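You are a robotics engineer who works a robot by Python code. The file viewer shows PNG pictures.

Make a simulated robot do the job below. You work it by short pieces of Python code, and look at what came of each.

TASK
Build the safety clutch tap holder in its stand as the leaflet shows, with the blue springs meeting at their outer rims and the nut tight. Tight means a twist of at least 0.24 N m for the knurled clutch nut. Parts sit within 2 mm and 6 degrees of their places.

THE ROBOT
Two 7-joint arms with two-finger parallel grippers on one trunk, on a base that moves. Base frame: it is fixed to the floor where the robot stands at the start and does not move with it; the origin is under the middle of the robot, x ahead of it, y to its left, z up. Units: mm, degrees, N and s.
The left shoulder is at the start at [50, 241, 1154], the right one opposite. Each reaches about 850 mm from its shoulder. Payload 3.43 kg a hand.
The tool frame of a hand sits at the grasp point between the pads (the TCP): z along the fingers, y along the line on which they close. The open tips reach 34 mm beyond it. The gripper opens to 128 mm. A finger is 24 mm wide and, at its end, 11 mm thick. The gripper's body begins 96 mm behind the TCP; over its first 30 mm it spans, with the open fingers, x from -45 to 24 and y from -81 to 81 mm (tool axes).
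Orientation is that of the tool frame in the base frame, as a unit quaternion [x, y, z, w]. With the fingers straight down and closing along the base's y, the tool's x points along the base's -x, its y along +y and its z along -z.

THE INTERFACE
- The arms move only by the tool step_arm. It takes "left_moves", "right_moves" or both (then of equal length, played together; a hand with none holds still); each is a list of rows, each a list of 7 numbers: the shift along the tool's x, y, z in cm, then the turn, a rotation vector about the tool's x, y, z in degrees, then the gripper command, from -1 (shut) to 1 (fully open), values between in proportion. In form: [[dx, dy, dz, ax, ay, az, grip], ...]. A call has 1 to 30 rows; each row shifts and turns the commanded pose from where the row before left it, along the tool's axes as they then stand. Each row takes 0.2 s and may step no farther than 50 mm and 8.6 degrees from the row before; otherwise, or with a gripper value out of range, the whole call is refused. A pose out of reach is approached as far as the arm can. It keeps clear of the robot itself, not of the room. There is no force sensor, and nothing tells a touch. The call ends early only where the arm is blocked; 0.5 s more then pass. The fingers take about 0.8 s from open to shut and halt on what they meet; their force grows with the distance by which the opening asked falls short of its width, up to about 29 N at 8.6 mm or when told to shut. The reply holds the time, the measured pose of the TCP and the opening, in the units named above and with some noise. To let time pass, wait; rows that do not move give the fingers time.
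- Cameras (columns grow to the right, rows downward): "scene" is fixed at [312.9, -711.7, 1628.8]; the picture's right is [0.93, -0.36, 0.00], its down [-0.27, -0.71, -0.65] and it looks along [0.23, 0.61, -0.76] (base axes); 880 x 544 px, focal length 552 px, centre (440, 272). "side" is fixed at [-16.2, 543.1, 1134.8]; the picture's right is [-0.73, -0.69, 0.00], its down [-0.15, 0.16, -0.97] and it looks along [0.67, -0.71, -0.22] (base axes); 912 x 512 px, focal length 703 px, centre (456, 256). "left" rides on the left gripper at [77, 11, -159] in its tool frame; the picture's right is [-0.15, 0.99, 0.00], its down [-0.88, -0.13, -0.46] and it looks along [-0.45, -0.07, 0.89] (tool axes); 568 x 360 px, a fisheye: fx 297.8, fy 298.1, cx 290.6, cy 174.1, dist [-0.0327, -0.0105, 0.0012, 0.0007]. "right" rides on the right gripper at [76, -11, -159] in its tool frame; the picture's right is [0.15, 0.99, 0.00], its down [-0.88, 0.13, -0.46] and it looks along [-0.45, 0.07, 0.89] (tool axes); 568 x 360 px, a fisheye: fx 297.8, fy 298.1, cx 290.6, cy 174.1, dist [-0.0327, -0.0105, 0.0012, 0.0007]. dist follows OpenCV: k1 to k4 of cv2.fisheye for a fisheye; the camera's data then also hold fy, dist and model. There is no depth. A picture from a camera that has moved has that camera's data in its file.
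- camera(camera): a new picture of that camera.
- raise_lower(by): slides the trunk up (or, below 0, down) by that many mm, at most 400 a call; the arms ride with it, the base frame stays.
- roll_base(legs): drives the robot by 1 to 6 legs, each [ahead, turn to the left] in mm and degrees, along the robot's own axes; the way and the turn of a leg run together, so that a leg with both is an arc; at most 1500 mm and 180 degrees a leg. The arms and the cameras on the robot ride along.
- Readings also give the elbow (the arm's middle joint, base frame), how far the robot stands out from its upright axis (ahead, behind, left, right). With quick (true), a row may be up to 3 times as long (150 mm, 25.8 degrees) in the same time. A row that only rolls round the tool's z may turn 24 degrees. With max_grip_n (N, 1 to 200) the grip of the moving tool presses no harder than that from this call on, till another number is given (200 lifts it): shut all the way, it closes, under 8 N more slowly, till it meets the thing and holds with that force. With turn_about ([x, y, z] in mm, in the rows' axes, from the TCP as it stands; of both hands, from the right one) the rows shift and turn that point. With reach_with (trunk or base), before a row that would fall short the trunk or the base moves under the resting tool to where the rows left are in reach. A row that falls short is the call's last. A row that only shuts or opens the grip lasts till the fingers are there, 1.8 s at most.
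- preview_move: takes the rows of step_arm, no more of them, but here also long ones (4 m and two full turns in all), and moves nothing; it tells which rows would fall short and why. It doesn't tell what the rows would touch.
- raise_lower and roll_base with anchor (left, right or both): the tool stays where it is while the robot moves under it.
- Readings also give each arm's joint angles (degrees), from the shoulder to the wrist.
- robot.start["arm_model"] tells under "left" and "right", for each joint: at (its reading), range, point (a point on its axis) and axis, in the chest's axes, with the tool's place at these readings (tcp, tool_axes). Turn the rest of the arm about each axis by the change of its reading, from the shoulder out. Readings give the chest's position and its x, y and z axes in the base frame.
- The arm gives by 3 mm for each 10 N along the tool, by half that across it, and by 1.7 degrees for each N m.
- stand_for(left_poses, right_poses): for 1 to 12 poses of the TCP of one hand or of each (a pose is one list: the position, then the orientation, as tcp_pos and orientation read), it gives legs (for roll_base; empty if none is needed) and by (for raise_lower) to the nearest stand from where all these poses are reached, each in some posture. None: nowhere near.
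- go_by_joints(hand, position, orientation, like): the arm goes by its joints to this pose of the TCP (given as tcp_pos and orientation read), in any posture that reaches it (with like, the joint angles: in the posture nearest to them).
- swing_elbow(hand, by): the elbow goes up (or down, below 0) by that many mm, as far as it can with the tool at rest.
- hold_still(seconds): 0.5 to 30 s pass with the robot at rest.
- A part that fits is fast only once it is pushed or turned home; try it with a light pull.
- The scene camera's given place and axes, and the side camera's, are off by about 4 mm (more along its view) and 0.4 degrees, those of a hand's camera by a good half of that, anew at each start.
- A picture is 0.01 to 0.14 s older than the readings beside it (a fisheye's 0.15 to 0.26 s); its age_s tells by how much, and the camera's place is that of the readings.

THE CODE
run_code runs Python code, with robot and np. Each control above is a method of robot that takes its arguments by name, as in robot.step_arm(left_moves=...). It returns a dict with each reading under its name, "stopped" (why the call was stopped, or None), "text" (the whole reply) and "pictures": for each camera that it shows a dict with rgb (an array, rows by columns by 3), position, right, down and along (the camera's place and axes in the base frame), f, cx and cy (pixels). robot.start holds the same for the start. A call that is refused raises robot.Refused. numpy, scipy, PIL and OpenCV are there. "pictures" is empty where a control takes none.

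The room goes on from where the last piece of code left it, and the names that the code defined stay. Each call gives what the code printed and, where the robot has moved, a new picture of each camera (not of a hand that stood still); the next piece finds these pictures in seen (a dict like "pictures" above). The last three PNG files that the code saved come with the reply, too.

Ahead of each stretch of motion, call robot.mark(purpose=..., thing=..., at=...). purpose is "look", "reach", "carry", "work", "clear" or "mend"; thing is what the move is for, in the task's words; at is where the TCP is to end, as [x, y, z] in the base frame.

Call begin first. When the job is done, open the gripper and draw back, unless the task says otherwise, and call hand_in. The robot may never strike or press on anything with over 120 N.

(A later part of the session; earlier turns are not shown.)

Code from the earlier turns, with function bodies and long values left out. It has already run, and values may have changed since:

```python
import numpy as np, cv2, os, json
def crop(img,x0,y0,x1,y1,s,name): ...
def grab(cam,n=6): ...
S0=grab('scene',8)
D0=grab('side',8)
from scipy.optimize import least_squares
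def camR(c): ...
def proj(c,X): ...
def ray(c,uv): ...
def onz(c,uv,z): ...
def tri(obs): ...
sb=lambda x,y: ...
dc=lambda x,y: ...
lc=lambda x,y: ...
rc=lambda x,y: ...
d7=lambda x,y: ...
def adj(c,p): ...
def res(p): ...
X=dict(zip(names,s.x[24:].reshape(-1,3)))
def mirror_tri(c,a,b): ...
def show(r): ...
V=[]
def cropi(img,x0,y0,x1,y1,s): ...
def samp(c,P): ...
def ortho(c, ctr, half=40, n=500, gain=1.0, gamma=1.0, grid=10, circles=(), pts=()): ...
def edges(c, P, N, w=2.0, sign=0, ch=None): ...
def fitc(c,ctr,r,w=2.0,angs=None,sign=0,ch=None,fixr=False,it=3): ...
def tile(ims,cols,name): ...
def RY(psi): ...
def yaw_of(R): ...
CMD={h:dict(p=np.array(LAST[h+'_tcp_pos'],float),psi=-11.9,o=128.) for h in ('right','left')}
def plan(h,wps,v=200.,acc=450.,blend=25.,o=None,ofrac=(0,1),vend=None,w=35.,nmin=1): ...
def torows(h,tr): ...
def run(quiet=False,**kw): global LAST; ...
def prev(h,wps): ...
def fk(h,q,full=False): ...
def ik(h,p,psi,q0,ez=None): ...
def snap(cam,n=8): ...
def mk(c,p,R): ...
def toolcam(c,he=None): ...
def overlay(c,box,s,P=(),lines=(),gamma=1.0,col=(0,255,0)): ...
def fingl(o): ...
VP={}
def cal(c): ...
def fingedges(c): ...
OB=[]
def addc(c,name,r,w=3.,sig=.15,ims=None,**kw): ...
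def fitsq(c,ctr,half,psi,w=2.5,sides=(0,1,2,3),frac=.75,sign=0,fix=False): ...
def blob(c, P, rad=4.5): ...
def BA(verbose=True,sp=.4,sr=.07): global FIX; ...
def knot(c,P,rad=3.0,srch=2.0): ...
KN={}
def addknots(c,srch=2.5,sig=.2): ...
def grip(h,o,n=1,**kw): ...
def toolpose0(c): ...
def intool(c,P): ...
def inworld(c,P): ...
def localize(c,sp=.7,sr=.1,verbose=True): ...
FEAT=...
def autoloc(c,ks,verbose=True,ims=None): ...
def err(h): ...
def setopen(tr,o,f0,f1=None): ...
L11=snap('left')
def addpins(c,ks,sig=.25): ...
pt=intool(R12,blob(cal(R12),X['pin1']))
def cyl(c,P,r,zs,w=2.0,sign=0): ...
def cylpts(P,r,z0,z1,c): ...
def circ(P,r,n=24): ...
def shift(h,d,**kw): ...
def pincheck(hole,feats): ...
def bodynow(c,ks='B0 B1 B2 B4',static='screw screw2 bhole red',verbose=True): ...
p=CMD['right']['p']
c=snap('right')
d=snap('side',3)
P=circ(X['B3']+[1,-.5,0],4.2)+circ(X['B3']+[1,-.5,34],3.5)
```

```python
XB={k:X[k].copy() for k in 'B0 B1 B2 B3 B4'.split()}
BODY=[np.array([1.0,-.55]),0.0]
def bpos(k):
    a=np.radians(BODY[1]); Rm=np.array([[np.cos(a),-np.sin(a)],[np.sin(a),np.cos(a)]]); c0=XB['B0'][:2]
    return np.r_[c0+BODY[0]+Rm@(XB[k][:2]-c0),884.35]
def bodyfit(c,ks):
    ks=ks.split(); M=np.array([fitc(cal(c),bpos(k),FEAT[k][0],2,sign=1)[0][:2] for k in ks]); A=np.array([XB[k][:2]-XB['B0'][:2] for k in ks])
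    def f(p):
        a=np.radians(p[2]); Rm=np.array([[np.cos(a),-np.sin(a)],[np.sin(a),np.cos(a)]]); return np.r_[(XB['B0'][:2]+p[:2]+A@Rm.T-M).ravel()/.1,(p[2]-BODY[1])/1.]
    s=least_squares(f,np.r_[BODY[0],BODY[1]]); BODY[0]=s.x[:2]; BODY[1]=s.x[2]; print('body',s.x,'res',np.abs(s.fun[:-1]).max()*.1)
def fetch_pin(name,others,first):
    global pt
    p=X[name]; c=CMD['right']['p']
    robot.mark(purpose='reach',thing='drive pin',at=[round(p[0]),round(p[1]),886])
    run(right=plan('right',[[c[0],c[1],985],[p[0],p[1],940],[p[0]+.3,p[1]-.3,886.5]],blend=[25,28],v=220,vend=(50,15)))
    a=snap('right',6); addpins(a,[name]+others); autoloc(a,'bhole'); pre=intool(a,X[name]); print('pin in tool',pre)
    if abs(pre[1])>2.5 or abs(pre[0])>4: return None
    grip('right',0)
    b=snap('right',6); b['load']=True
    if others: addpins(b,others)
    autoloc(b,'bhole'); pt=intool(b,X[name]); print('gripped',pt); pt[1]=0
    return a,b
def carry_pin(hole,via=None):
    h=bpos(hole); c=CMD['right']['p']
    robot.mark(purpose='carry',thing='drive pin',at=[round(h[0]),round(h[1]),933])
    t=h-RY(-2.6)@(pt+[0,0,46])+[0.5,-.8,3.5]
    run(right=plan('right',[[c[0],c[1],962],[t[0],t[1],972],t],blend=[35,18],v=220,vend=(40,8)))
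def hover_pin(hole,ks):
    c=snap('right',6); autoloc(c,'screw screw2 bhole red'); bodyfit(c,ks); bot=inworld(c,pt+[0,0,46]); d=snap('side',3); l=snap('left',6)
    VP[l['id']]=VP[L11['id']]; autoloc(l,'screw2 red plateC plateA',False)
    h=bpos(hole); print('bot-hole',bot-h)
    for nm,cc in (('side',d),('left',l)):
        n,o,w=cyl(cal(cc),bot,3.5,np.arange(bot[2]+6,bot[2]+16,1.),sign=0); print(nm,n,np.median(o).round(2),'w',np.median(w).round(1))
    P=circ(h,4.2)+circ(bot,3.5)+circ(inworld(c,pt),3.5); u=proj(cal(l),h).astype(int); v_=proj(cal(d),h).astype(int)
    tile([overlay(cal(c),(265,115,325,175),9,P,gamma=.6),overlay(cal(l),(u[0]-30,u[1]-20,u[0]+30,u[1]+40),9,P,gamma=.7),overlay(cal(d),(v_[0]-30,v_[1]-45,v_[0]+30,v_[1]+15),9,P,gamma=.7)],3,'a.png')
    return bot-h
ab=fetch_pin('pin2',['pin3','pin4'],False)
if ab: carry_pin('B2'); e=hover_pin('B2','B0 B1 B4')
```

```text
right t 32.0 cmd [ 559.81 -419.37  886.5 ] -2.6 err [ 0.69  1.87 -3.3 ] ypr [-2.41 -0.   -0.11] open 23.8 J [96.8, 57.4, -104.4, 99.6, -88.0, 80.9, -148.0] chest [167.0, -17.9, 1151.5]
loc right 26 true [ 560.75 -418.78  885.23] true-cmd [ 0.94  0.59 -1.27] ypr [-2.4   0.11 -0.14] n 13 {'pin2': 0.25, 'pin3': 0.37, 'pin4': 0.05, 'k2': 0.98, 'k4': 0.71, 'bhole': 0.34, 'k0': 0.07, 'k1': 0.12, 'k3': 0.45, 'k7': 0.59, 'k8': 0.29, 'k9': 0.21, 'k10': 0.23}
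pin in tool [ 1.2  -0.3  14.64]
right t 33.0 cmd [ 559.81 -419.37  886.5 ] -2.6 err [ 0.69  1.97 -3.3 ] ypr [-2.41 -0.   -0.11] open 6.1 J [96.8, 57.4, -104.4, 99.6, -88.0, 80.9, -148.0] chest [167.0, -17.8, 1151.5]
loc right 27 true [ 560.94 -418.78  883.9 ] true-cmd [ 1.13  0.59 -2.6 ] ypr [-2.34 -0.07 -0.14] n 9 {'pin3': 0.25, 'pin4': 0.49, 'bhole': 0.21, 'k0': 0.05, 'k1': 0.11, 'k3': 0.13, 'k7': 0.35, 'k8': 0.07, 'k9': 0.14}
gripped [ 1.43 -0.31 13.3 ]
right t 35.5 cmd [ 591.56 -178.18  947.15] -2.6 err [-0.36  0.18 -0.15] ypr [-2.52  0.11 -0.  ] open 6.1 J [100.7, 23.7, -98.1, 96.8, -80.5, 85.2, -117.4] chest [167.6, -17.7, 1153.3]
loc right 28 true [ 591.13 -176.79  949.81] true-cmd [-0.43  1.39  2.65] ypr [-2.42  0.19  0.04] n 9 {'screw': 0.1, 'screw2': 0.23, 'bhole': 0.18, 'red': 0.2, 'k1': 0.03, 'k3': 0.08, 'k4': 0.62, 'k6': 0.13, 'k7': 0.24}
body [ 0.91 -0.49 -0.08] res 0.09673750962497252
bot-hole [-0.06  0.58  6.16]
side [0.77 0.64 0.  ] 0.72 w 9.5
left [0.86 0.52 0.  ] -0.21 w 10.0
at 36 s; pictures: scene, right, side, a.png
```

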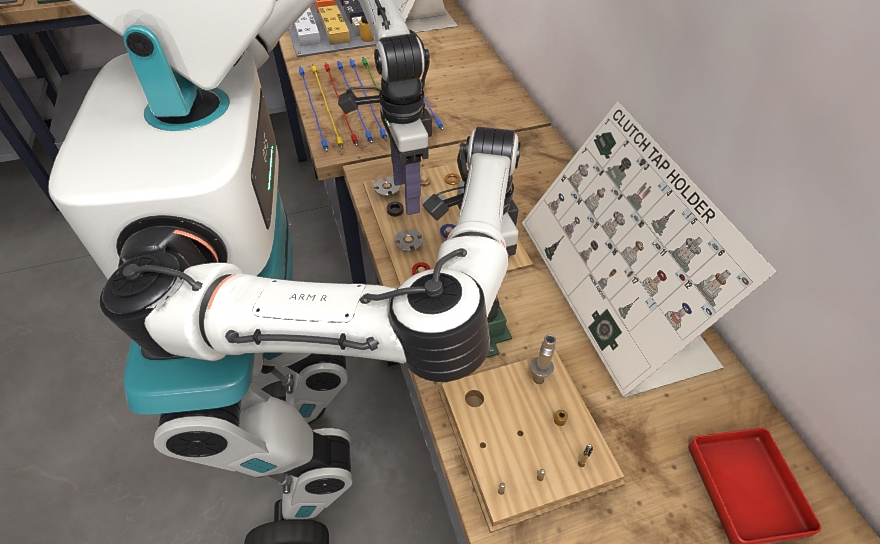

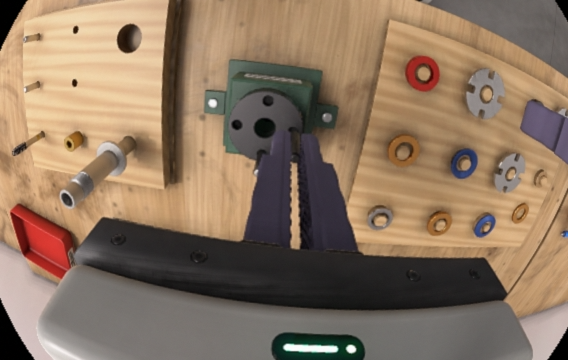

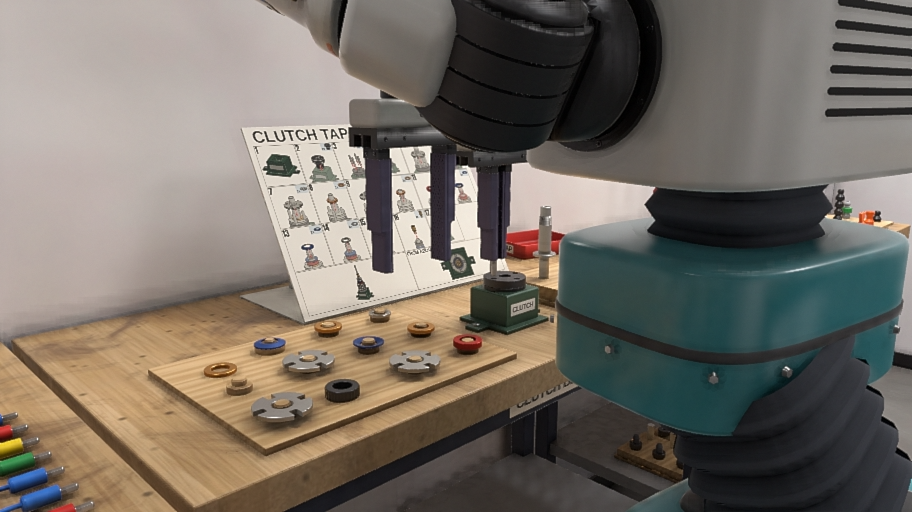

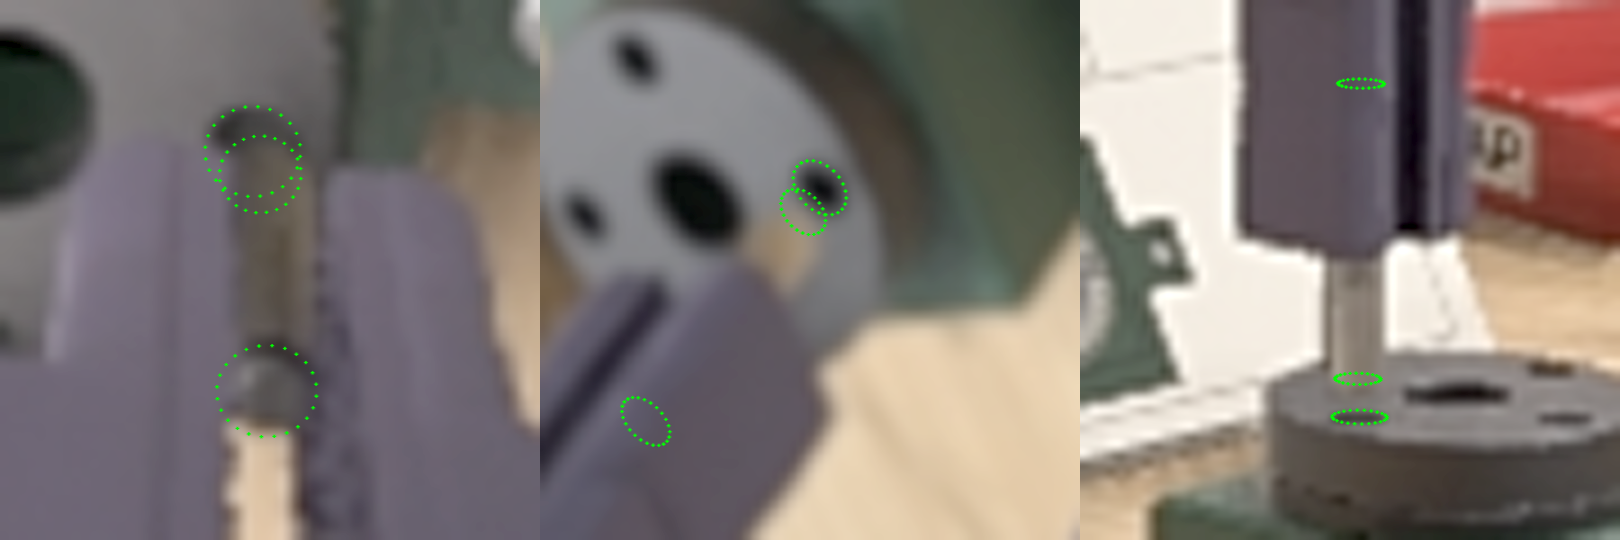

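```python
def insert_pin(hole,dxy,ks,zseat=933.2):
    h=bpos(hole); robot.mark(purpose='work',thing='drive pin',at=[round(h[0]),round(h[1]),933])
    p=CMD['right']['p']+[dxy[0],dxy[1],0]
    run(right=plan('right',[[p[0],p[1],p[2]-1.5],[p[0],p[1],zseat+5.5]],v=28,blend=1.5))
    c=snap('right',5); c['load']=True; autoloc(c,'screw screw2 bhole red'); bodyfit(c,ks)
    if VP[c['id']][0][2]>zseat+9.3: print('NOT IN'); return False
    run(right=plan('right',[[p[0],p[1],zseat-5.5]],v=30))
    c=snap('right',5); c['load']=True; autoloc(c,'screw screw2 bhole red'); bodyfit(c,ks)
    if VP[c['id']][0][2]>zseat+1.8: print('NOT HOME'); return False
    robot.mark(purpose='clear',thing='drive pin',at=[round(h[0]),round(h[1]),985])
    p=CMD['right']['p']
    run(right=[(p+[0,0,2.5],-2.6,0),(p+[0,0,4.5],-2.6,24),(p+[0,0,5],-2.6,24),(p+[0,0,5],-2.6,24)])
    c=snap('right',5); c['load']=True; autoloc(c,'screw screw2 bhole red'); bodyfit(c,ks); d=snap('side',3); h=bpos(hole); v_=proj(cal(d),h).astype(int)
    P=circ(h,4.2)+circ(h+[0,0,34],3.5)
    tile([overlay(cal(c),(265,115,325,175),10,P,gamma=.6),overlay(cal(d),(v_[0]-30,v_[1]-45,v_[0]+30,v_[1]+15),10,P,gamma=.7)],2,'b.png')
    return True
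print(insert_pin('B2',[0,0],'B0 B1 B4'))
```

```text
right t 36.3 cmd [ 591.56 -178.18  938.7 ] -2.6 err [-1.06  0.48 -0.1 ] ypr [-2.52  0.    0.11] open 6.1 J [99.9, 23.7, -98.6, 96.9, -81.4, 84.4, -117.3] chest [167.5, -17.6, 1153.3]
loc right 30 true [ 590.89 -177.67  938.64] true-cmd [-0.66  0.51 -0.06] ypr [-2.39  0.1   0.08] n 8 {'screw': 0.26, 'screw2': 0.17, 'bhole': 0.06, 'red': 0.16, 'k1': 0.05, 'k3': 0.07, 'k6': 0.19, 'k7': 0.15}
body [ 0.88 -0.48 -0.17] res 0.06185807358505713
right t 37.0 cmd [ 591.56 -178.18  927.7 ] -2.6 err [-0.56  0.68  2.9 ] ypr [-2.52  0.23  0.11] open 6.1 J [99.2, 23.7, -98.9, 96.8, -82.0, 83.9, -117.5] chest [165.6, -17.4, 1153.4]
loc right 31 true [ 590.78 -178.15  931.54] true-cmd [-0.78  0.03  3.84] ypr [-2.38  0.21  0.1 ] n 8 {'screw': 0.12, 'screw2': 0.23, 'bhole': 0.05, 'red': 0.07, 'k1': 0.07, 'k3': 0.02, 'k6': 0.2, 'k7': 0.1}
body [ 1.   -0.62 -0.24] res 0.09688369840898758
right t 37.9 cmd [ 591.56 -178.18  932.7 ] -2.6 err [-0.96 -0.82  0.6 ] ypr [-2.52  0.23  0.11] open 23.4 J [99.3, 23.7, -98.8, 96.9, -81.8, 84.1, -117.4] chest [166.7, -17.3, 1152.9]
loc right 32 true [ 591.04 -178.2   932.35] true-cmd [-0.51 -0.02 -0.35] ypr [-2.33  0.27  0.15] n 9 {'screw': 0.18, 'screw2': 0.09, 'bhole': 0.02, 'red': 0.18, 'k1': 0.11, 'k3': 0.16, 'k5': 0.49, 'k6': 0.1, 'k7': 0.14}
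body [ 1.04 -0.43 -0.03] res 0.24484731687959993
True
at 38 s; pictures: scene, right, side, b.png
```

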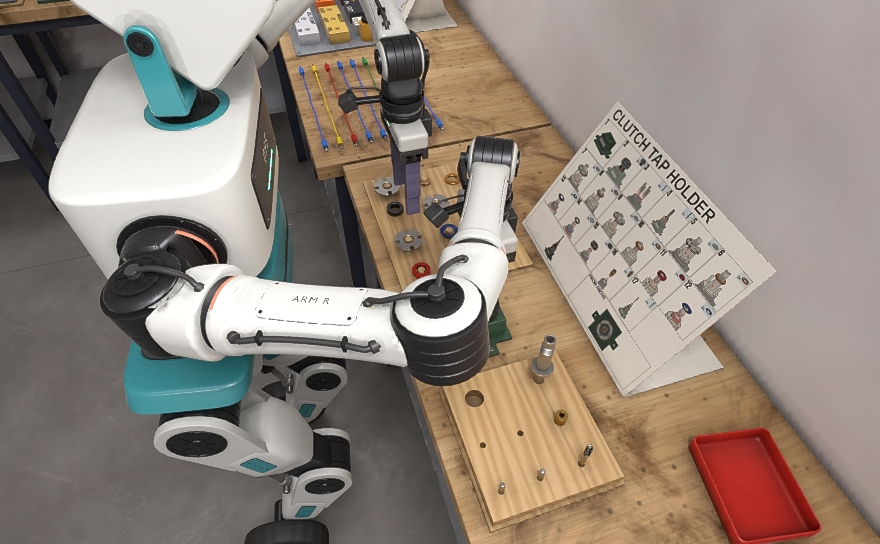

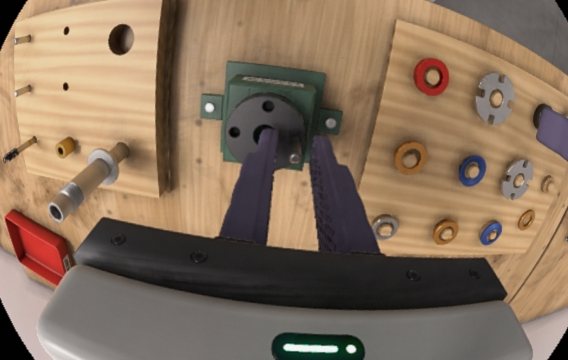

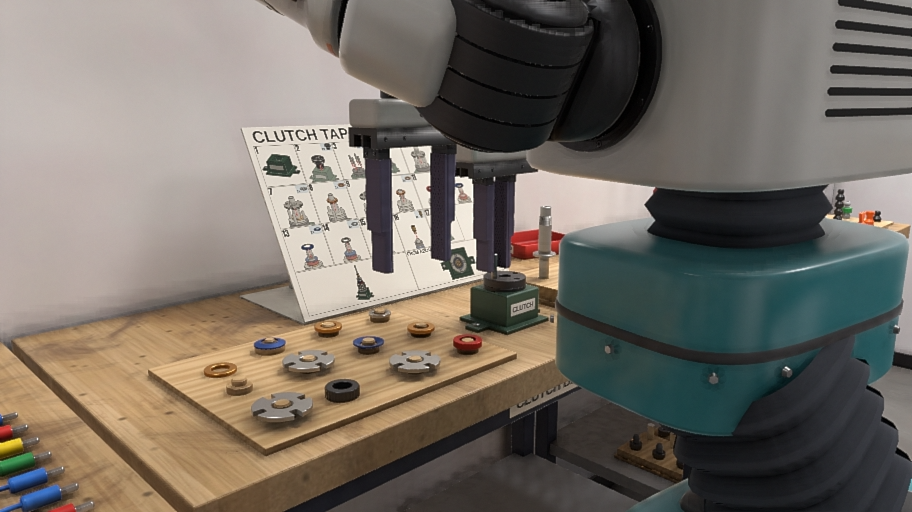

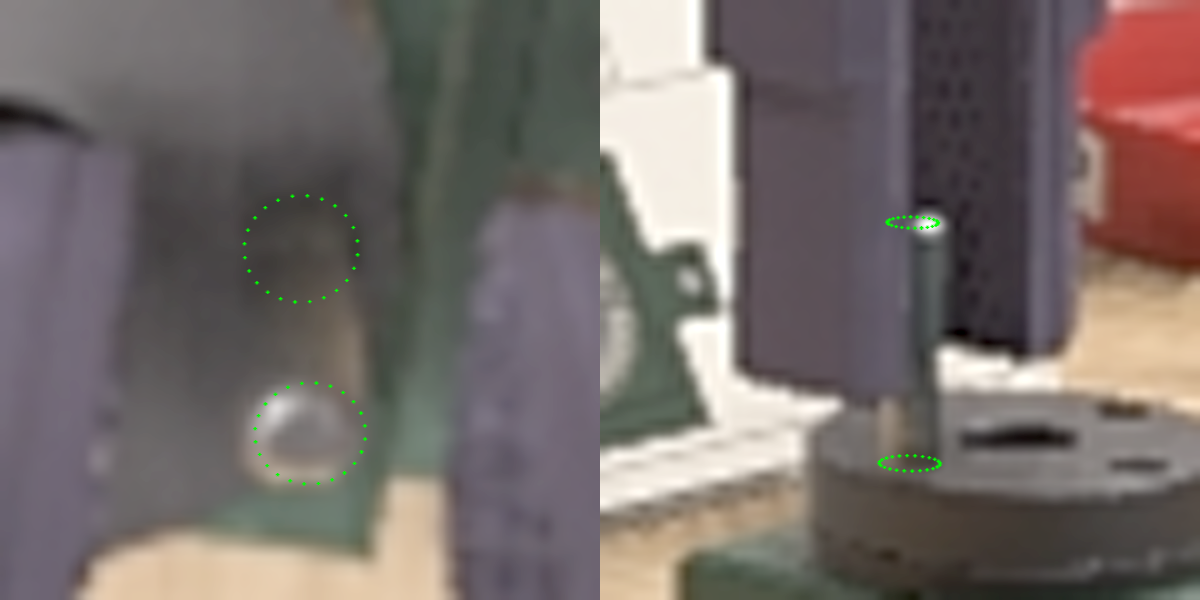

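```python
def carry_pin(hole,via=None):
    h=bpos(hole); c=CMD['right']['p']
    robot.mark(purpose='carry',thing='drive pin',at=[round(h[0]),round(h[1]),933])
    t=h-RY(-2.6)@(pt+[0,0,46])+[0.6,-.4,3.0]
    run(right=plan('right',[[c[0],c[1],962],[t[0],t[1],972],t],blend=[35,18],v=220,vend=(40,8)))
X['ph1']=np.r_[X['pin1'][:2],846.1]; X['ph2']=np.r_[X['pin2'][:2],846.1]; FEAT['ph1']=FEAT['ph2']=(4.3,dict(sign=1,sig=.3))
for k in ('k2','k4','k10'): KN.pop(k,None)
def fetch_pin(name,others,feats):
    global pt
    p=X[name]; c=CMD['right']['p']
    robot.mark(purpose='reach',thing='drive pin',at=[round(p[0]),round(p[1]),886])
    run(right=plan('right',[[c[0],c[1],985],[p[0],p[1],940],[p[0],p[1]-.3,887]],blend=[25,28],v=220,vend=(50,15)))
    a=snap('right',6); addpins(a,[name]+others); autoloc(a,feats); pre=intool(a,X[name]); print('pin in tool',pre)
    if abs(pre[1])>2.5 or abs(pre[0])>4: return None
    grip('right',0)
    b=snap('right',6); b['load']=True
    if others: addpins(b,others)
    autoloc(b,feats); pt=intool(b,X[name]); print('gripped',pt); pt[1]=0
    return a,b
ab=fetch_pin('pin4',['pin3'],'bhole ph1 ph2')
if ab: carry_pin('B4'); e=hover_pin('B4','B0 B1')
```

```text
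right t 41.0 cmd [ 556.63 -489.21  887.  ] -2.6 err [-0.03 -0.49  0.6 ] ypr [-2.52  0.23  0.11] open 23.4 J [96.4, 62.6, -104.0, 91.9, -87.1, 81.8, -160.8] chest [166.8, -17.4, 1154.2]
loc right 33 true [ 556.18 -489.68  886.33] true-cmd [-0.45 -0.47 -0.67] ypr [-2.42  0.27  0.12] n 11 {'pin4': 0.69, 'pin3': 1.31, 'bhole': 0.27, 'ph1': 0.3, 'ph2': 0.53, 'k0': 0.12, 'k1': 0.03, 'k3': 0.11, 'k7': 0.41, 'k8': 0.03, 'k9': 0.24}
pin in tool [-0.49  0.75 15.99]
right t 42.4 cmd [ 556.63 -489.21  887.  ] -2.6 err [ 0.37 -0.79  1.3 ] ypr [-2.41 -0.11  0.12] open 6.5 J [96.4, 62.7, -104.0, 92.1, -87.3, 81.5, -160.7] chest [166.9, -17.3, 1154.2]
loc right 34 true [ 557.2  -489.33  886.52] true-cmd [ 0.58 -0.12 -0.48] ypr [-2.37 -0.12  0.05] n 10 {'pin3': 0.87, 'bhole': 0.16, 'ph1': 0.39, 'ph2': 0.62, 'k0': 0.07, 'k1': 0.19, 'k3': 0.21, 'k7': 0.37, 'k8': 0.14, 'k9': 0.2}
gripped [ 0.63  0.38 16.18]
right t 45.1 cmd [ 589.27 -222.61  949.53] -2.6 err [-1.07 -2.29 -0.93] ypr [-2.52  0.    0.  ] open 6.5 J [101.3, 31.0, -98.6, 99.3, -80.8, 85.8, -122.1] chest [166.4, -18.0, 1151.9]
loc right 35 true [ 588.71 -223.71  951.12] true-cmd [-0.56 -1.1   1.59] ypr [-2.49  0.08  0.04] n 8 {'screw': 0.08, 'screw2': 0.02, 'bhole': 0.16, 'red': 0.09, 'k1': 0.03, 'k3': 0.02, 'k6': 0.14, 'k7': 0.17}
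body [ 0.73 -0.54 -0.02] res 0.00891320010941854
bot-hole [ 0.26 -1.35  4.6 ]
side [0.79 0.62 0.  ] 0.85 w 7.0
left [0.9  0.44 0.  ] 0.77 w 6.8
at 45 s; pictures: scene, right, side, a.png
```

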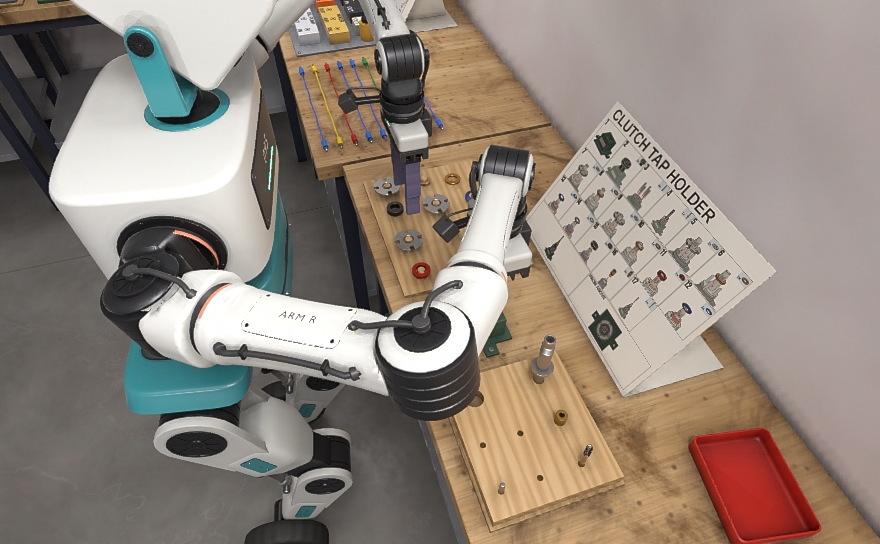

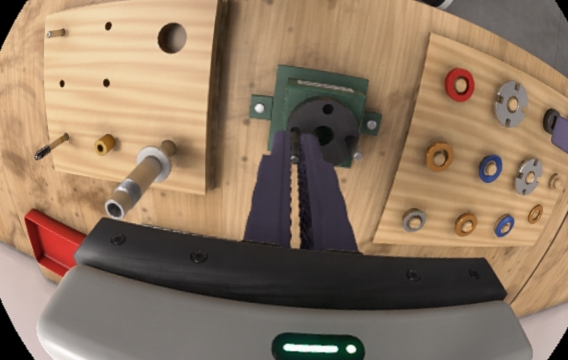

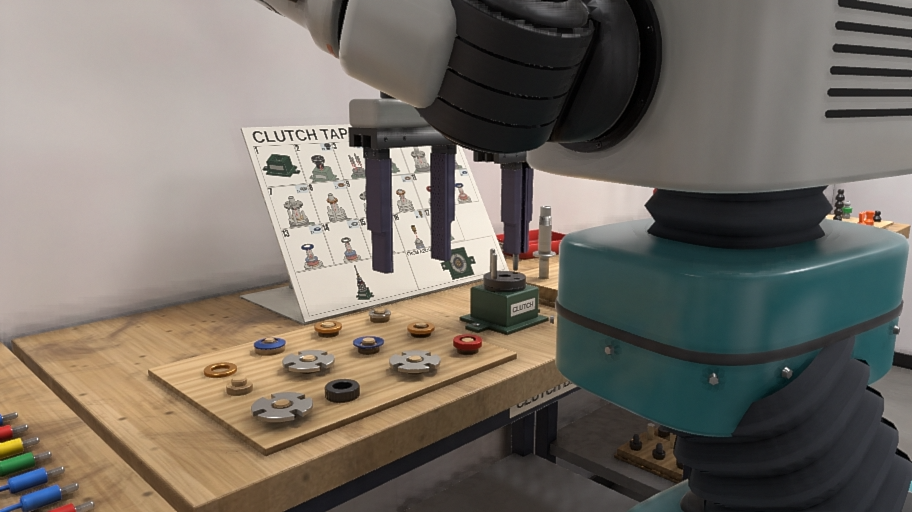

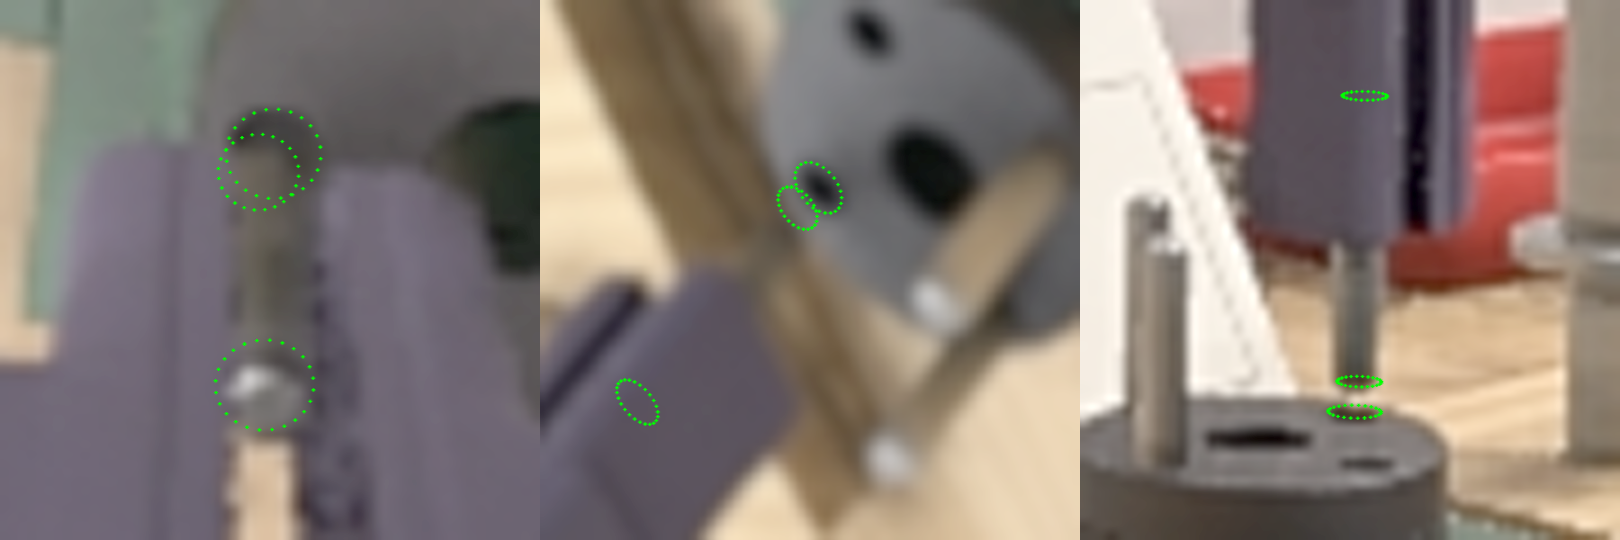

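```python
print(insert_pin('B4',[-.5,1.0],'B0 B1',zseat=933.8))
```

```text
right t 46.0 cmd [ 588.77 -221.61  939.3 ] -2.6 err [ 0.73 -2.09 -0.4 ] ypr [-2.41  0.58  0.1 ] open 6.5 J [100.2, 30.5, -99.0, 98.7, -81.3, 85.2, -122.4] chest [166.1, -18.0, 1151.9]
loc right 37 true [ 588.91 -222.91  941.05] true-cmd [ 0.14 -1.3   1.75] ypr [-2.35  0.53  0.1 ] n 8 {'screw': 0.09, 'screw2': 0.1, 'bhole': 0.05, 'red': 0.12, 'k1': 0.02, 'k3': 0.16, 'k6': 0.21, 'k7': 0.14}
body [ 1.08 -0.51  0.15] res 0.057712992971346466
right t 46.8 cmd [ 588.77 -221.61  928.3 ] -2.6 err [-0.47 -0.79  6.6 ] ypr [-2.52  0.12  0.23] open 6.5 J [99.7, 30.7, -99.2, 99.4, -82.3, 84.4, -121.9] chest [165.5, -16.7, 1152.9]
loc right 38 true [ 588.17 -222.24  934.15] true-cmd [-0.6  -0.63  5.85] ypr [-2.4   0.02  0.19] n 8 {'screw': 0.15, 'screw2': 0.09, 'bhole': 0.11, 'red': 0.2, 'k1': 0.1, 'k3': 0.02, 'k6': 0.2, 'k7': 0.03}
body [ 0.86 -0.74  0.25] res 0.02132601164953485
right t 47.7 cmd [ 588.77 -221.61  933.3 ] -2.6 err [-0.67 -0.39 -0.1 ] ypr [-2.52  0.23  0.22] open 23.6 J [99.6, 30.8, -99.2, 99.4, -82.4, 84.3, -121.9] chest [165.6, -17.3, 1151.0]
loc right 39 true [ 588.95 -222.44  931.86] true-cmd [ 0.18 -0.83 -1.44] ypr [-2.39  0.15  0.22] n 7 {'screw': 0.13, 'screw2': 0.13, 'bhole': 0.12, 'red': 0.15, 'k1': 0.02, 'k6': 0.13, 'k7': 0.05}
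body [ 1.38 -0.75 -0.59] res 0.5087377642370257
True
at 48 s; pictures: scene, right, side, b.png
```

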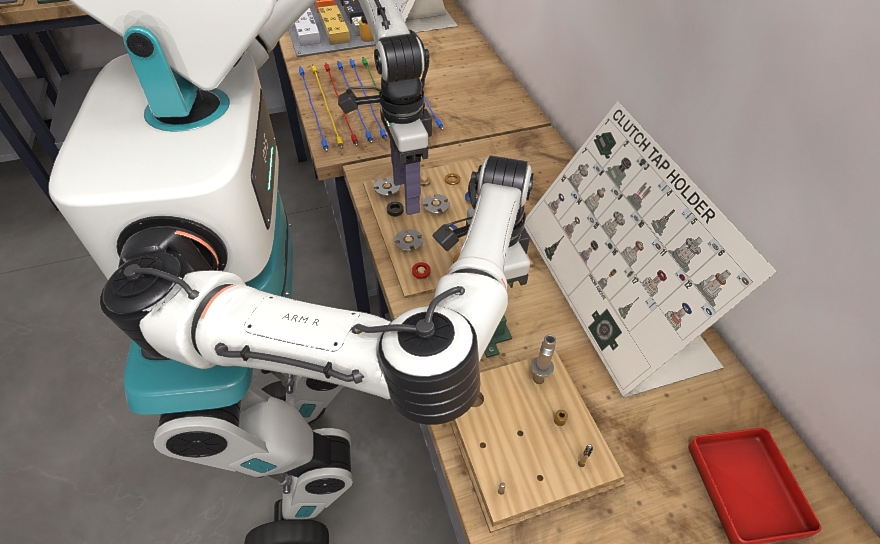

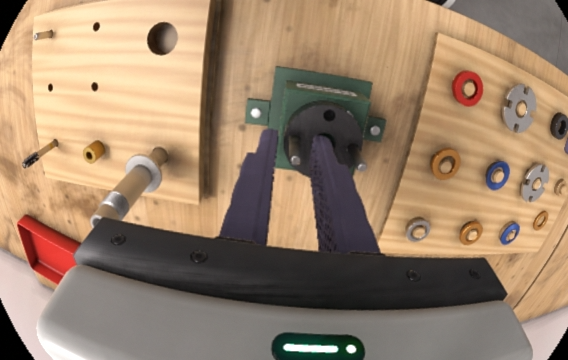

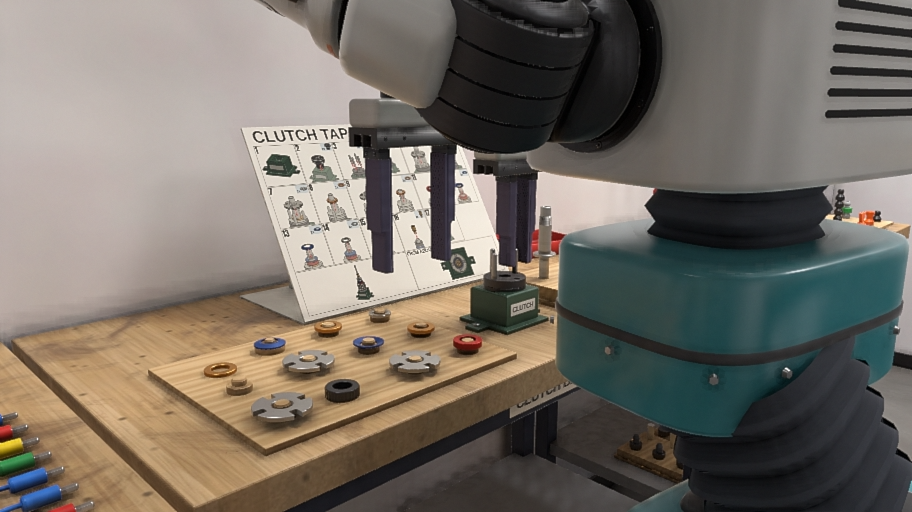

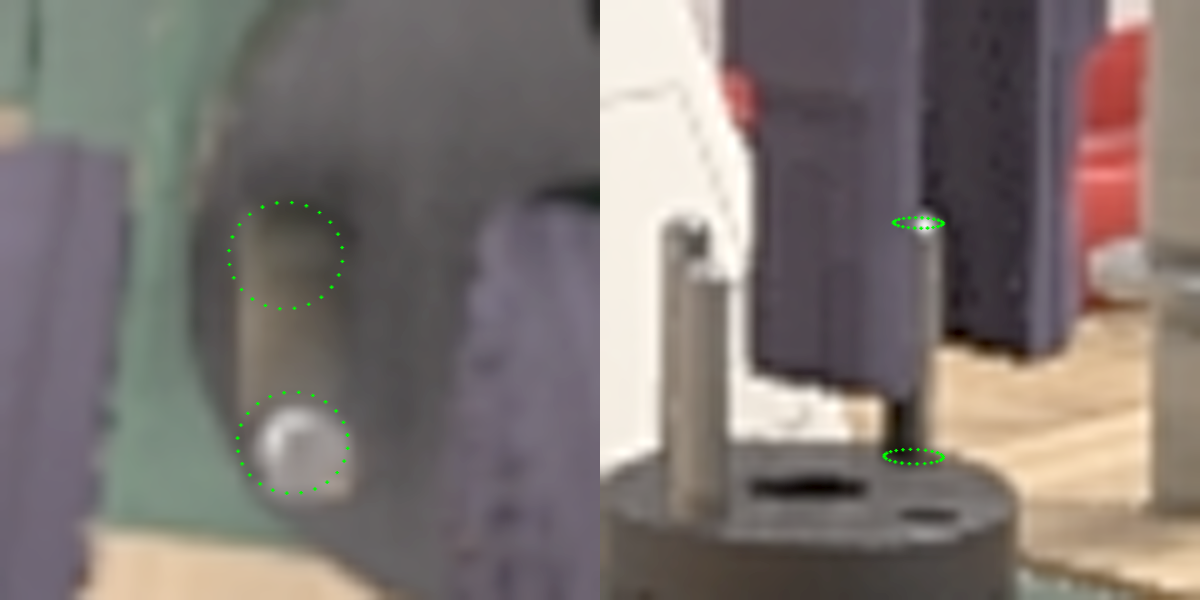

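```python
BODY[0]=np.array([.95,-.6]); BODY[1]=.15
_bf=bodyfit
def bodyfit(c,ks):
    if ks: _bf(c,ks)
X['ph4']=np.r_[X['pin4'][:2],846.1]; FEAT['ph4']=FEAT['ph1']
ab=fetch_pin('pin3',[],'bhole ph1 ph2')
if ab: carry_pin('B1'); e=hover_pin('B1','')
```

```text
right t 50.7 cmd [ 497.04 -486.58  887.  ] -2.6 err [-1.04 -1.42  0.1 ] ypr [-2.29  0.12  0.23] open 23.6 J [96.2, 73.5, -102.8, 105.6, -89.9, 82.9, -157.6] chest [167.7, -17.5, 1154.2]
loc right 40 true [ 496.96 -487.43  887.38] true-cmd [-0.08 -0.85  0.38] ypr [-2.37  0.1   0.2 ] n 9 {'pin3': 0.07, 'bhole': 0.16, 'ph1': 0.3, 'ph2': 0.14, 'k0': 0.07, 'k1': 0.07, 'k7': 0.34, 'k8': 0.13, 'k9': 0.1}
pin in tool [-0.06  1.1  16.06]
right t 51.5 cmd [ 497.04 -486.58  887.  ] -2.6 err [-1.04 -1.22  0.1 ] ypr [-2.29  0.12  0.23] open 6.9 J [96.2, 73.5, -102.8, 105.6, -89.9, 82.9, -157.6] chest [167.8, -17.4, 1154.2]
loc right 41 true [ 496.89 -487.44  886.43] true-cmd [-0.14 -0.86 -0.57] ypr [-2.37  0.11  0.26] n 8 {'bhole': 0.04, 'ph1': 0.12, 'ph2': 0.35, 'k0': 0.1, 'k1': 0.12, 'k7': 0.34, 'k8': 0.13, 'k9': 0.18}
gripped [-0.12  1.1  15.1 ]
right t 54.3 cmd [ 566.75 -199.44  948.45] -2.6 err [ 1.35 -1.16 -0.25] ypr [-2.29  0.12  0.23] open 6.9 J [101.1, 29.7, -98.3, 103.9, -81.1, 85.0, -116.3] chest [167.0, -18.3, 1156.0]
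loc right 42 true [ 567.31 -200.41  947.92] true-cmd [ 0.56 -0.96 -0.53] ypr [-2.4   0.08  0.12] n 9 {'screw': 0.12, 'screw2': 0.09, 'bhole': 0.09, 'red': 0.13, 'k0': 0.05, 'k1': 0.06, 'k3': 0.05, 'k6': 0.12, 'k7': 0.12}
bot-hole [ 1.09 -1.23  2.47]
side [0.79 0.62 0.  ] 0.59 w 8.1
left [0.91 0.41 0.  ] 1.01 w 6.7
at 54 s; pictures: scene, right, side, a.png
```

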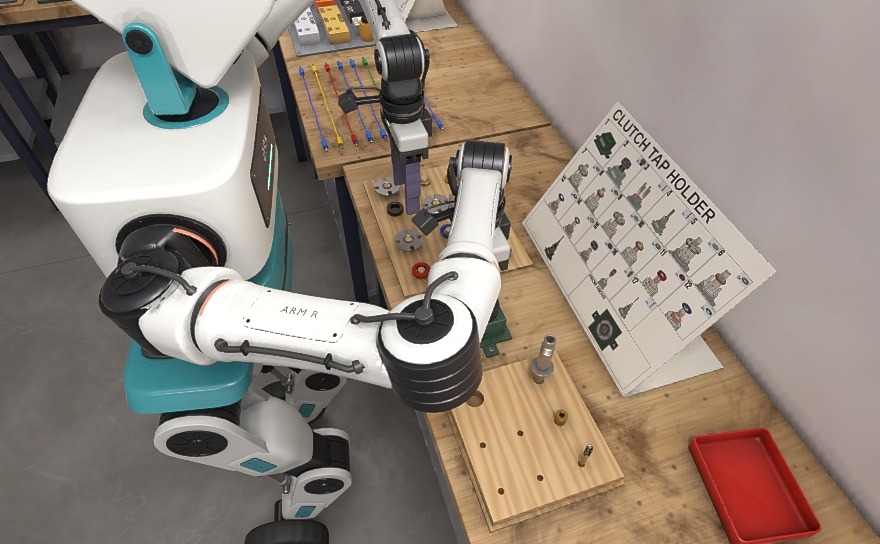

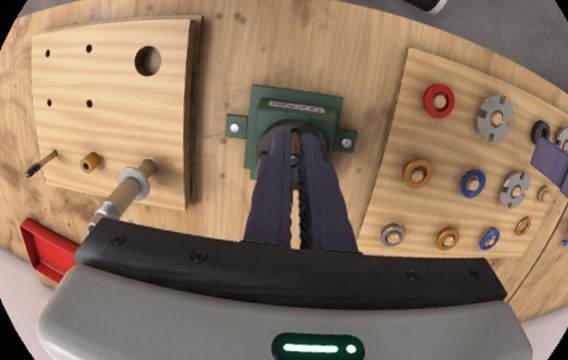

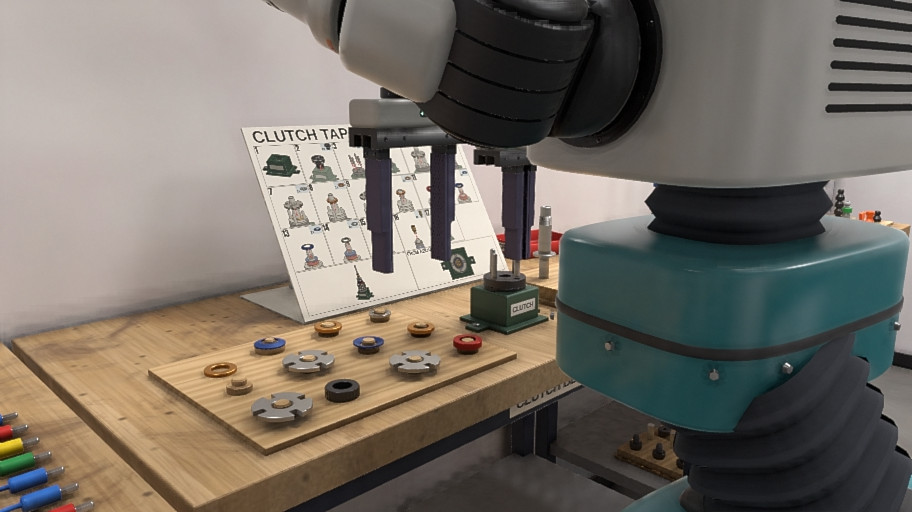

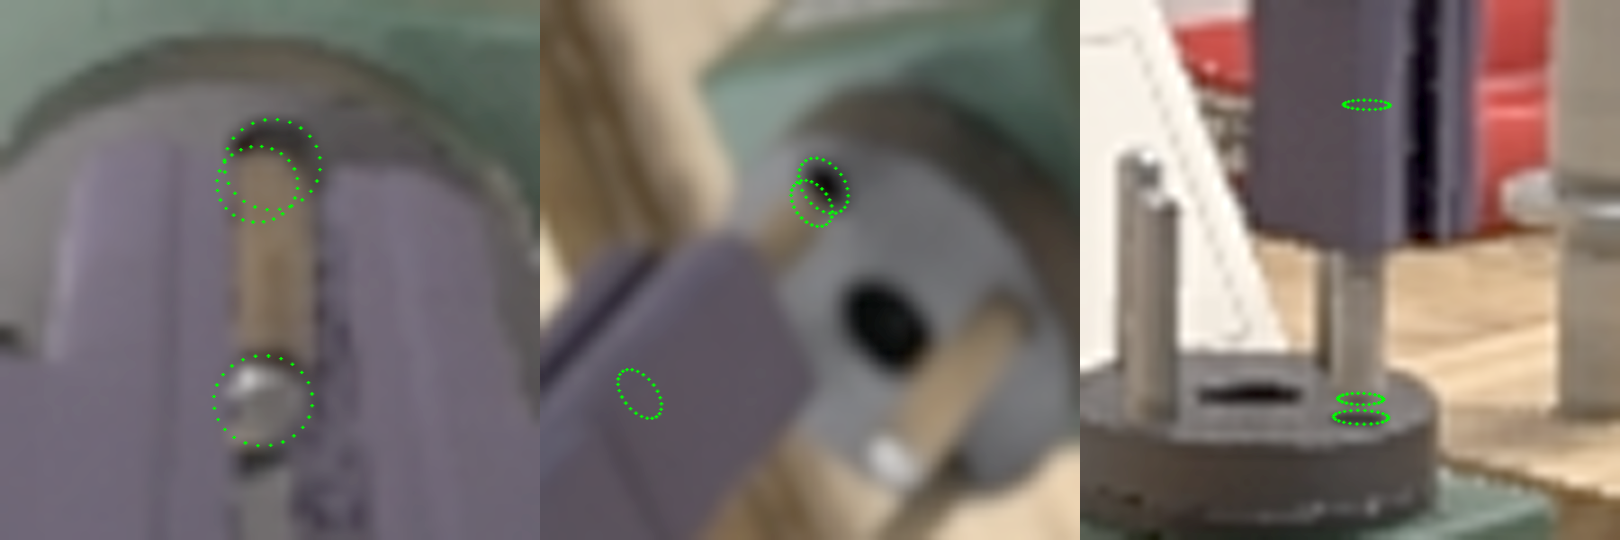

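```python
print(insert_pin('B1',[-1.1,.7],'',zseat=933.5))
```

```text
right t 55.2 cmd [ 565.65 -198.74  939.  ] -2.6 err [ 0.45 -1.06  1.2 ] ypr [-2.29  0.12  0.34] open 6.9 J [100.3, 29.9, -98.7, 104.4, -81.9, 84.2, -116.1] chest [166.9, -18.2, 1156.0]
loc right 44 true [ 565.7  -199.94  940.82] true-cmd [ 0.05 -1.19  1.82] ypr [-2.33  0.13  0.36] n 9 {'screw': 0.03, 'screw2': 0.02, 'bhole': 0.14, 'red': 0.02, 'k0': 0.1, 'k1': 0.1, 'k3': 0.02, 'k6': 0.12, 'k7': 0.09}
right t 56.1 cmd [ 565.65 -198.74  928.  ] -2.6 err [ 0.85 -1.26  5.7 ] ypr [-2.41 -0.12 -0.11] open 6.9 J [99.6, 29.4, -99.0, 104.2, -82.8, 83.9, -115.8] chest [166.7, -17.0, 1155.9]
loc right 45 true [ 566.05 -199.64  933.72] true-cmd [ 0.4  -0.9   5.72] ypr [-2.41  0.    0.01] n 9 {'screw': 0.11, 'screw2': 0.1, 'bhole': 0.04, 'red': 0.15, 'k0': 0.12, 'k1': 0.09, 'k3': 0.1, 'k6': 0.03, 'k7': 0.14}
right t 57.0 cmd [ 565.65 -198.74  933.  ] -2.6 err [ 0.85 -1.06 -1.  ] ypr [-2.41 -0.   -0.11] open 23.5 J [99.6, 29.5, -99.2, 104.4, -83.0, 83.8, -115.6] chest [166.5, -18.1, 1154.4]
loc right 46 true [ 566.4  -199.79  931.86] true-cmd [ 0.76 -1.05 -1.14] ypr [-2.39  0.08 -0.13] n 9 {'screw': 0.04, 'screw2': 0.05, 'bhole': 0.16, 'red': 0.12, 'k0': 0.13, 'k1': 0.07, 'k3': 0.13, 'k6': 0.26, 'k7': 0.08}
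True
at 57 s; pictures: scene, right, side, b.png
```

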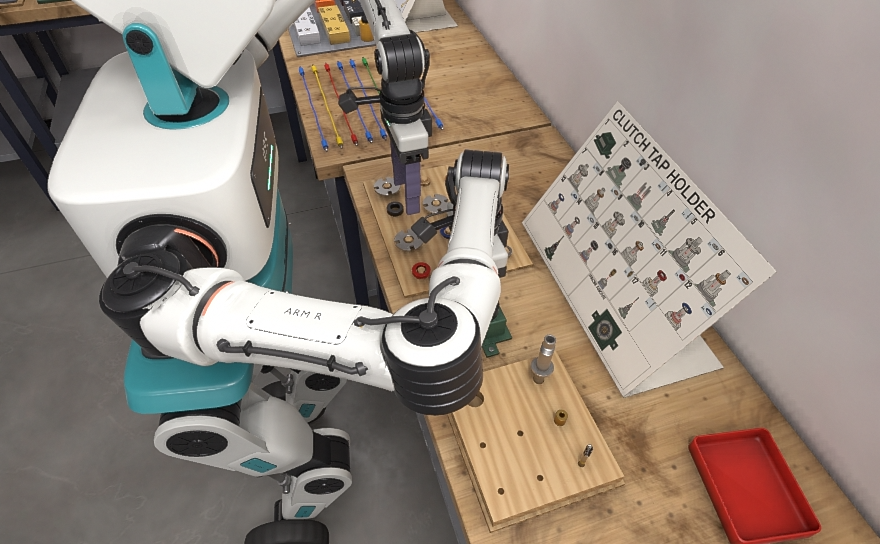

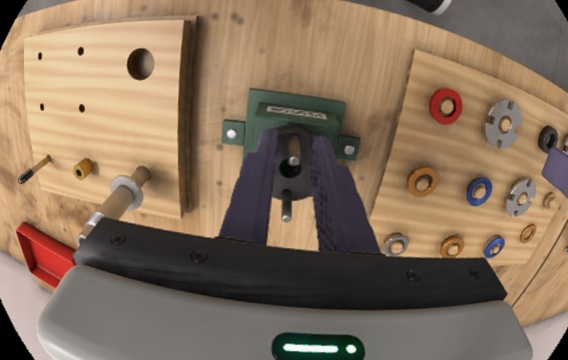

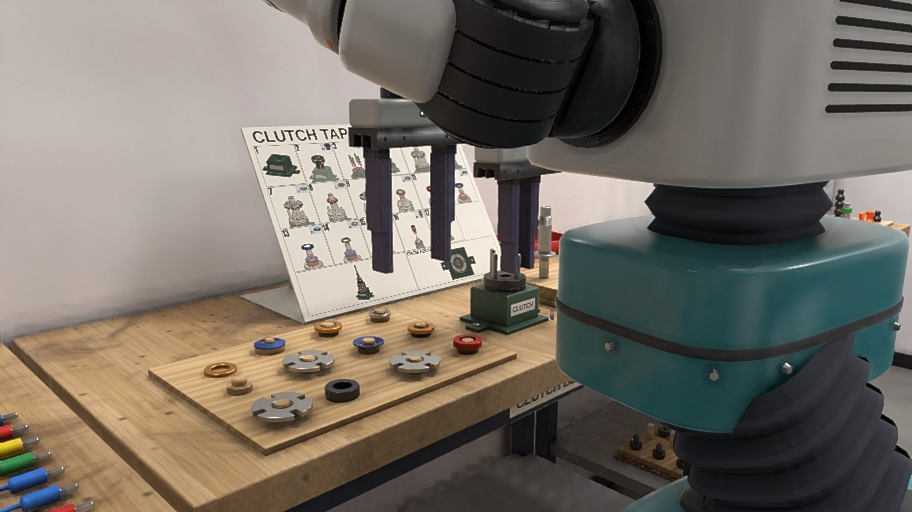

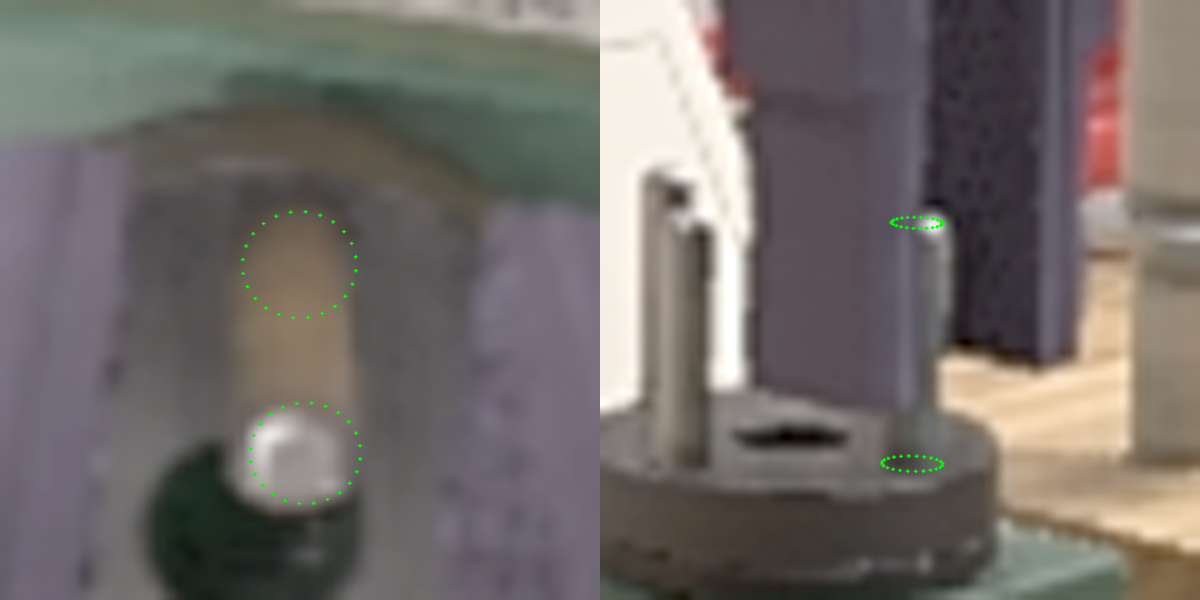

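```python
def elev(c,P,z0,z1,half=25,s=7,gamma=.8,marks=()):
    # vertical plane through P, facing the camera
    P=np.array(P,float); d=P-c['position']; n=np.array([d[1],-d[0],0]); n/=np.linalg.norm(n)
    u=(np.arange(int(2*half*s))+.5)/s-half; z=z1-(np.arange(int((z1-z0)*s))+.5)/s
    G=np.stack([P[0]+n[0]*u[None,:]+0*z[:,None],P[1]+n[1]*u[None,:]+0*z[:,None],z[:,None]+0*u[None,:]],-1); uv=proj(c,G).astype(np.float32)
    im=cv2.remap(c['rgb'],uv[...,0],uv[...,1],cv2.INTER_CUBIC); im=(255*(im/255.)**gamma).astype(np.uint8).copy()
    for zz in np.arange(np.ceil(z0/5)*5,z1,5):
        j=int((z1-zz)*s); cv2.line(im,(0,j),(10,j),(0,255,255),1); cv2.line(im,(int(half*s)-2,j),(int(half*s)+2,j),(0,255,0),1)
        if zz%10==0: cv2.putText(im,'%d'%zz,(11,j+4),0,.4,(0,255,255),1)
    for uu in np.arange(-20,21,5): cv2.line(im,(int((uu+half)*s),0),(int((uu+half)*s),8),(0,255,255),1)
    return im
sp=X['spindle']; print(sp)
ims=[elev(cal(c),sp,835,975,s=7) for c in (D0,S0,V[17],V[35])]
tile(ims,4,'a.png')
ob=[]
for i in (8,10,17,19,28,35):
    f=fitc(cal(V[i]),sp,5.6,2.5,sign=1); ob.append((cal(V[i]),proj(cal(V[i]),f[0]))); print(i,f[:3])
f=fitc(cal(S0),sp,5.6,2.5,sign=1); ob.append((cal(S0),proj(cal(S0),f[0]))); print(f[:3])
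print(tri(ob))
for z in (852,860,870,895,905,915,925,935,940,952): print(z,[ (np.median(o).round(2),np.median(w).round(1)) for n,o,w in [cyl(cal(c),sp,8 if (z<880 or z>946) else 9.5,[z-1,z,z+1],w=2.5) for c in (D0,S0,V[17],V[35])]])
```

```text
[ 627.88 -345.81  960.98]
8 (array([ 627.58, -346.19,  960.98]), np.float64(5.973437362955813), np.float64(0.14815130576817376))
10 (array([ 627.56, -346.06,  960.98]), np.float64(6.009438955444587), np.float64(0.21239101024564316))
17 (array([ 627.23, -346.27,  960.98]), np.float64(6.100067955117983), np.float64(0.11097531100144806))
19 (array([ 627.49, -346.24,  960.98]), np.float64(6.090934498762047), np.float64(0.14778047142391768))
28 (array([ 627.34, -346.  ,  960.98]), np.float64(5.908805217167377), np.float64(0.18550130967399153))
35 (array([ 627.33, -346.29,  960.98]), np.float64(6.018594922744385), np.float64(0.1706684670106594))
(array([ 627.61, -347.04,  960.98]), np.float64(5.960862361372592), np.float64(0.09224746945041101))
(array([ 627.85, -346.71,  960.41]), [array([-0.05, -0.22]), array([-0.15, -0.25]), array([0.14, 0.34]), array([ 0.05, -0.01]), array([-0.06,  0.07]), array([0.03, 0.09]), array([-0.02, -0.01])])
852 [(np.float64(-0.25), np.float64(15.5)), (np.float64(0.9), np.float64(17.2)), (np.float64(-0.42), np.float64(16.1)), (np.float64(-0.37), np.float64(16.5))]
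860 [(np.float64(-0.17), np.float64(15.6)), (np.float64(-0.97), np.float64(15.4)), (np.float64(-1.35), np.float64(17.9)), (np.float64(2.42), np.float64(16.1))]
870 [(np.float64(0.05), np.float64(15.7)), (np.float64(-0.05), np.float64(11.5)), (np.float64(0.22), np.float64(13.0)), (np.float64(-1.1), np.float64(18.4))]
895 [(np.float64(0.0), np.float64(20.7)), (np.float64(-0.35), np.float64(20.3)), (np.float64(-0.47), np.float64(19.6)), (np.float64(-0.47), np.float64(19.6))]
905 [(np.float64(-0.42), np.float64(21.8)), (np.float64(-0.35), np.float64(23.3)), (np.float64(-0.52), np.float64(19.6)), (np.float64(-0.55), np.float64(19.7))]
915 [(np.float64(-0.2), np.float64(20.9)), (np.float64(-0.35), np.float64(19.9)), (np.float64(-0.57), np.float64(19.6)), (np.float64(-0.4), np.float64(19.9))]
925 [(np.float64(-0.42), np.float64(20.1)), (np.float64(-0.42), np.float64(19.8)), (np.float64(-1.77), np.float64(17.7)), (np.float64(0.42), np.float64(17.9))]
935 [(np.float64(1.07), np.float64(17.1)), (np.float64(-0.37), np.float64(19.7)), (np.float64(-0.77), np.float64(19.6)), (np.float64(-0.95), np.float64(20.5))]
940 [(np.float64(-0.37), np.float64(19.6)), (np.float64(-0.75), np.float64(19.7)), (np.float64(0.12), np.float64(17.9)), (np.float64(-0.12), np.float64(18.7))]
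952 [(np.float64(-0.05), np.float64(16.7)), (np.float64(-0.57), np.float64(16.7)), (np.float64(-0.82), np.float64(16.4)), (np.float64(-1.32), np.float64(18.3))]
at 57 s; pictures: a.png
```

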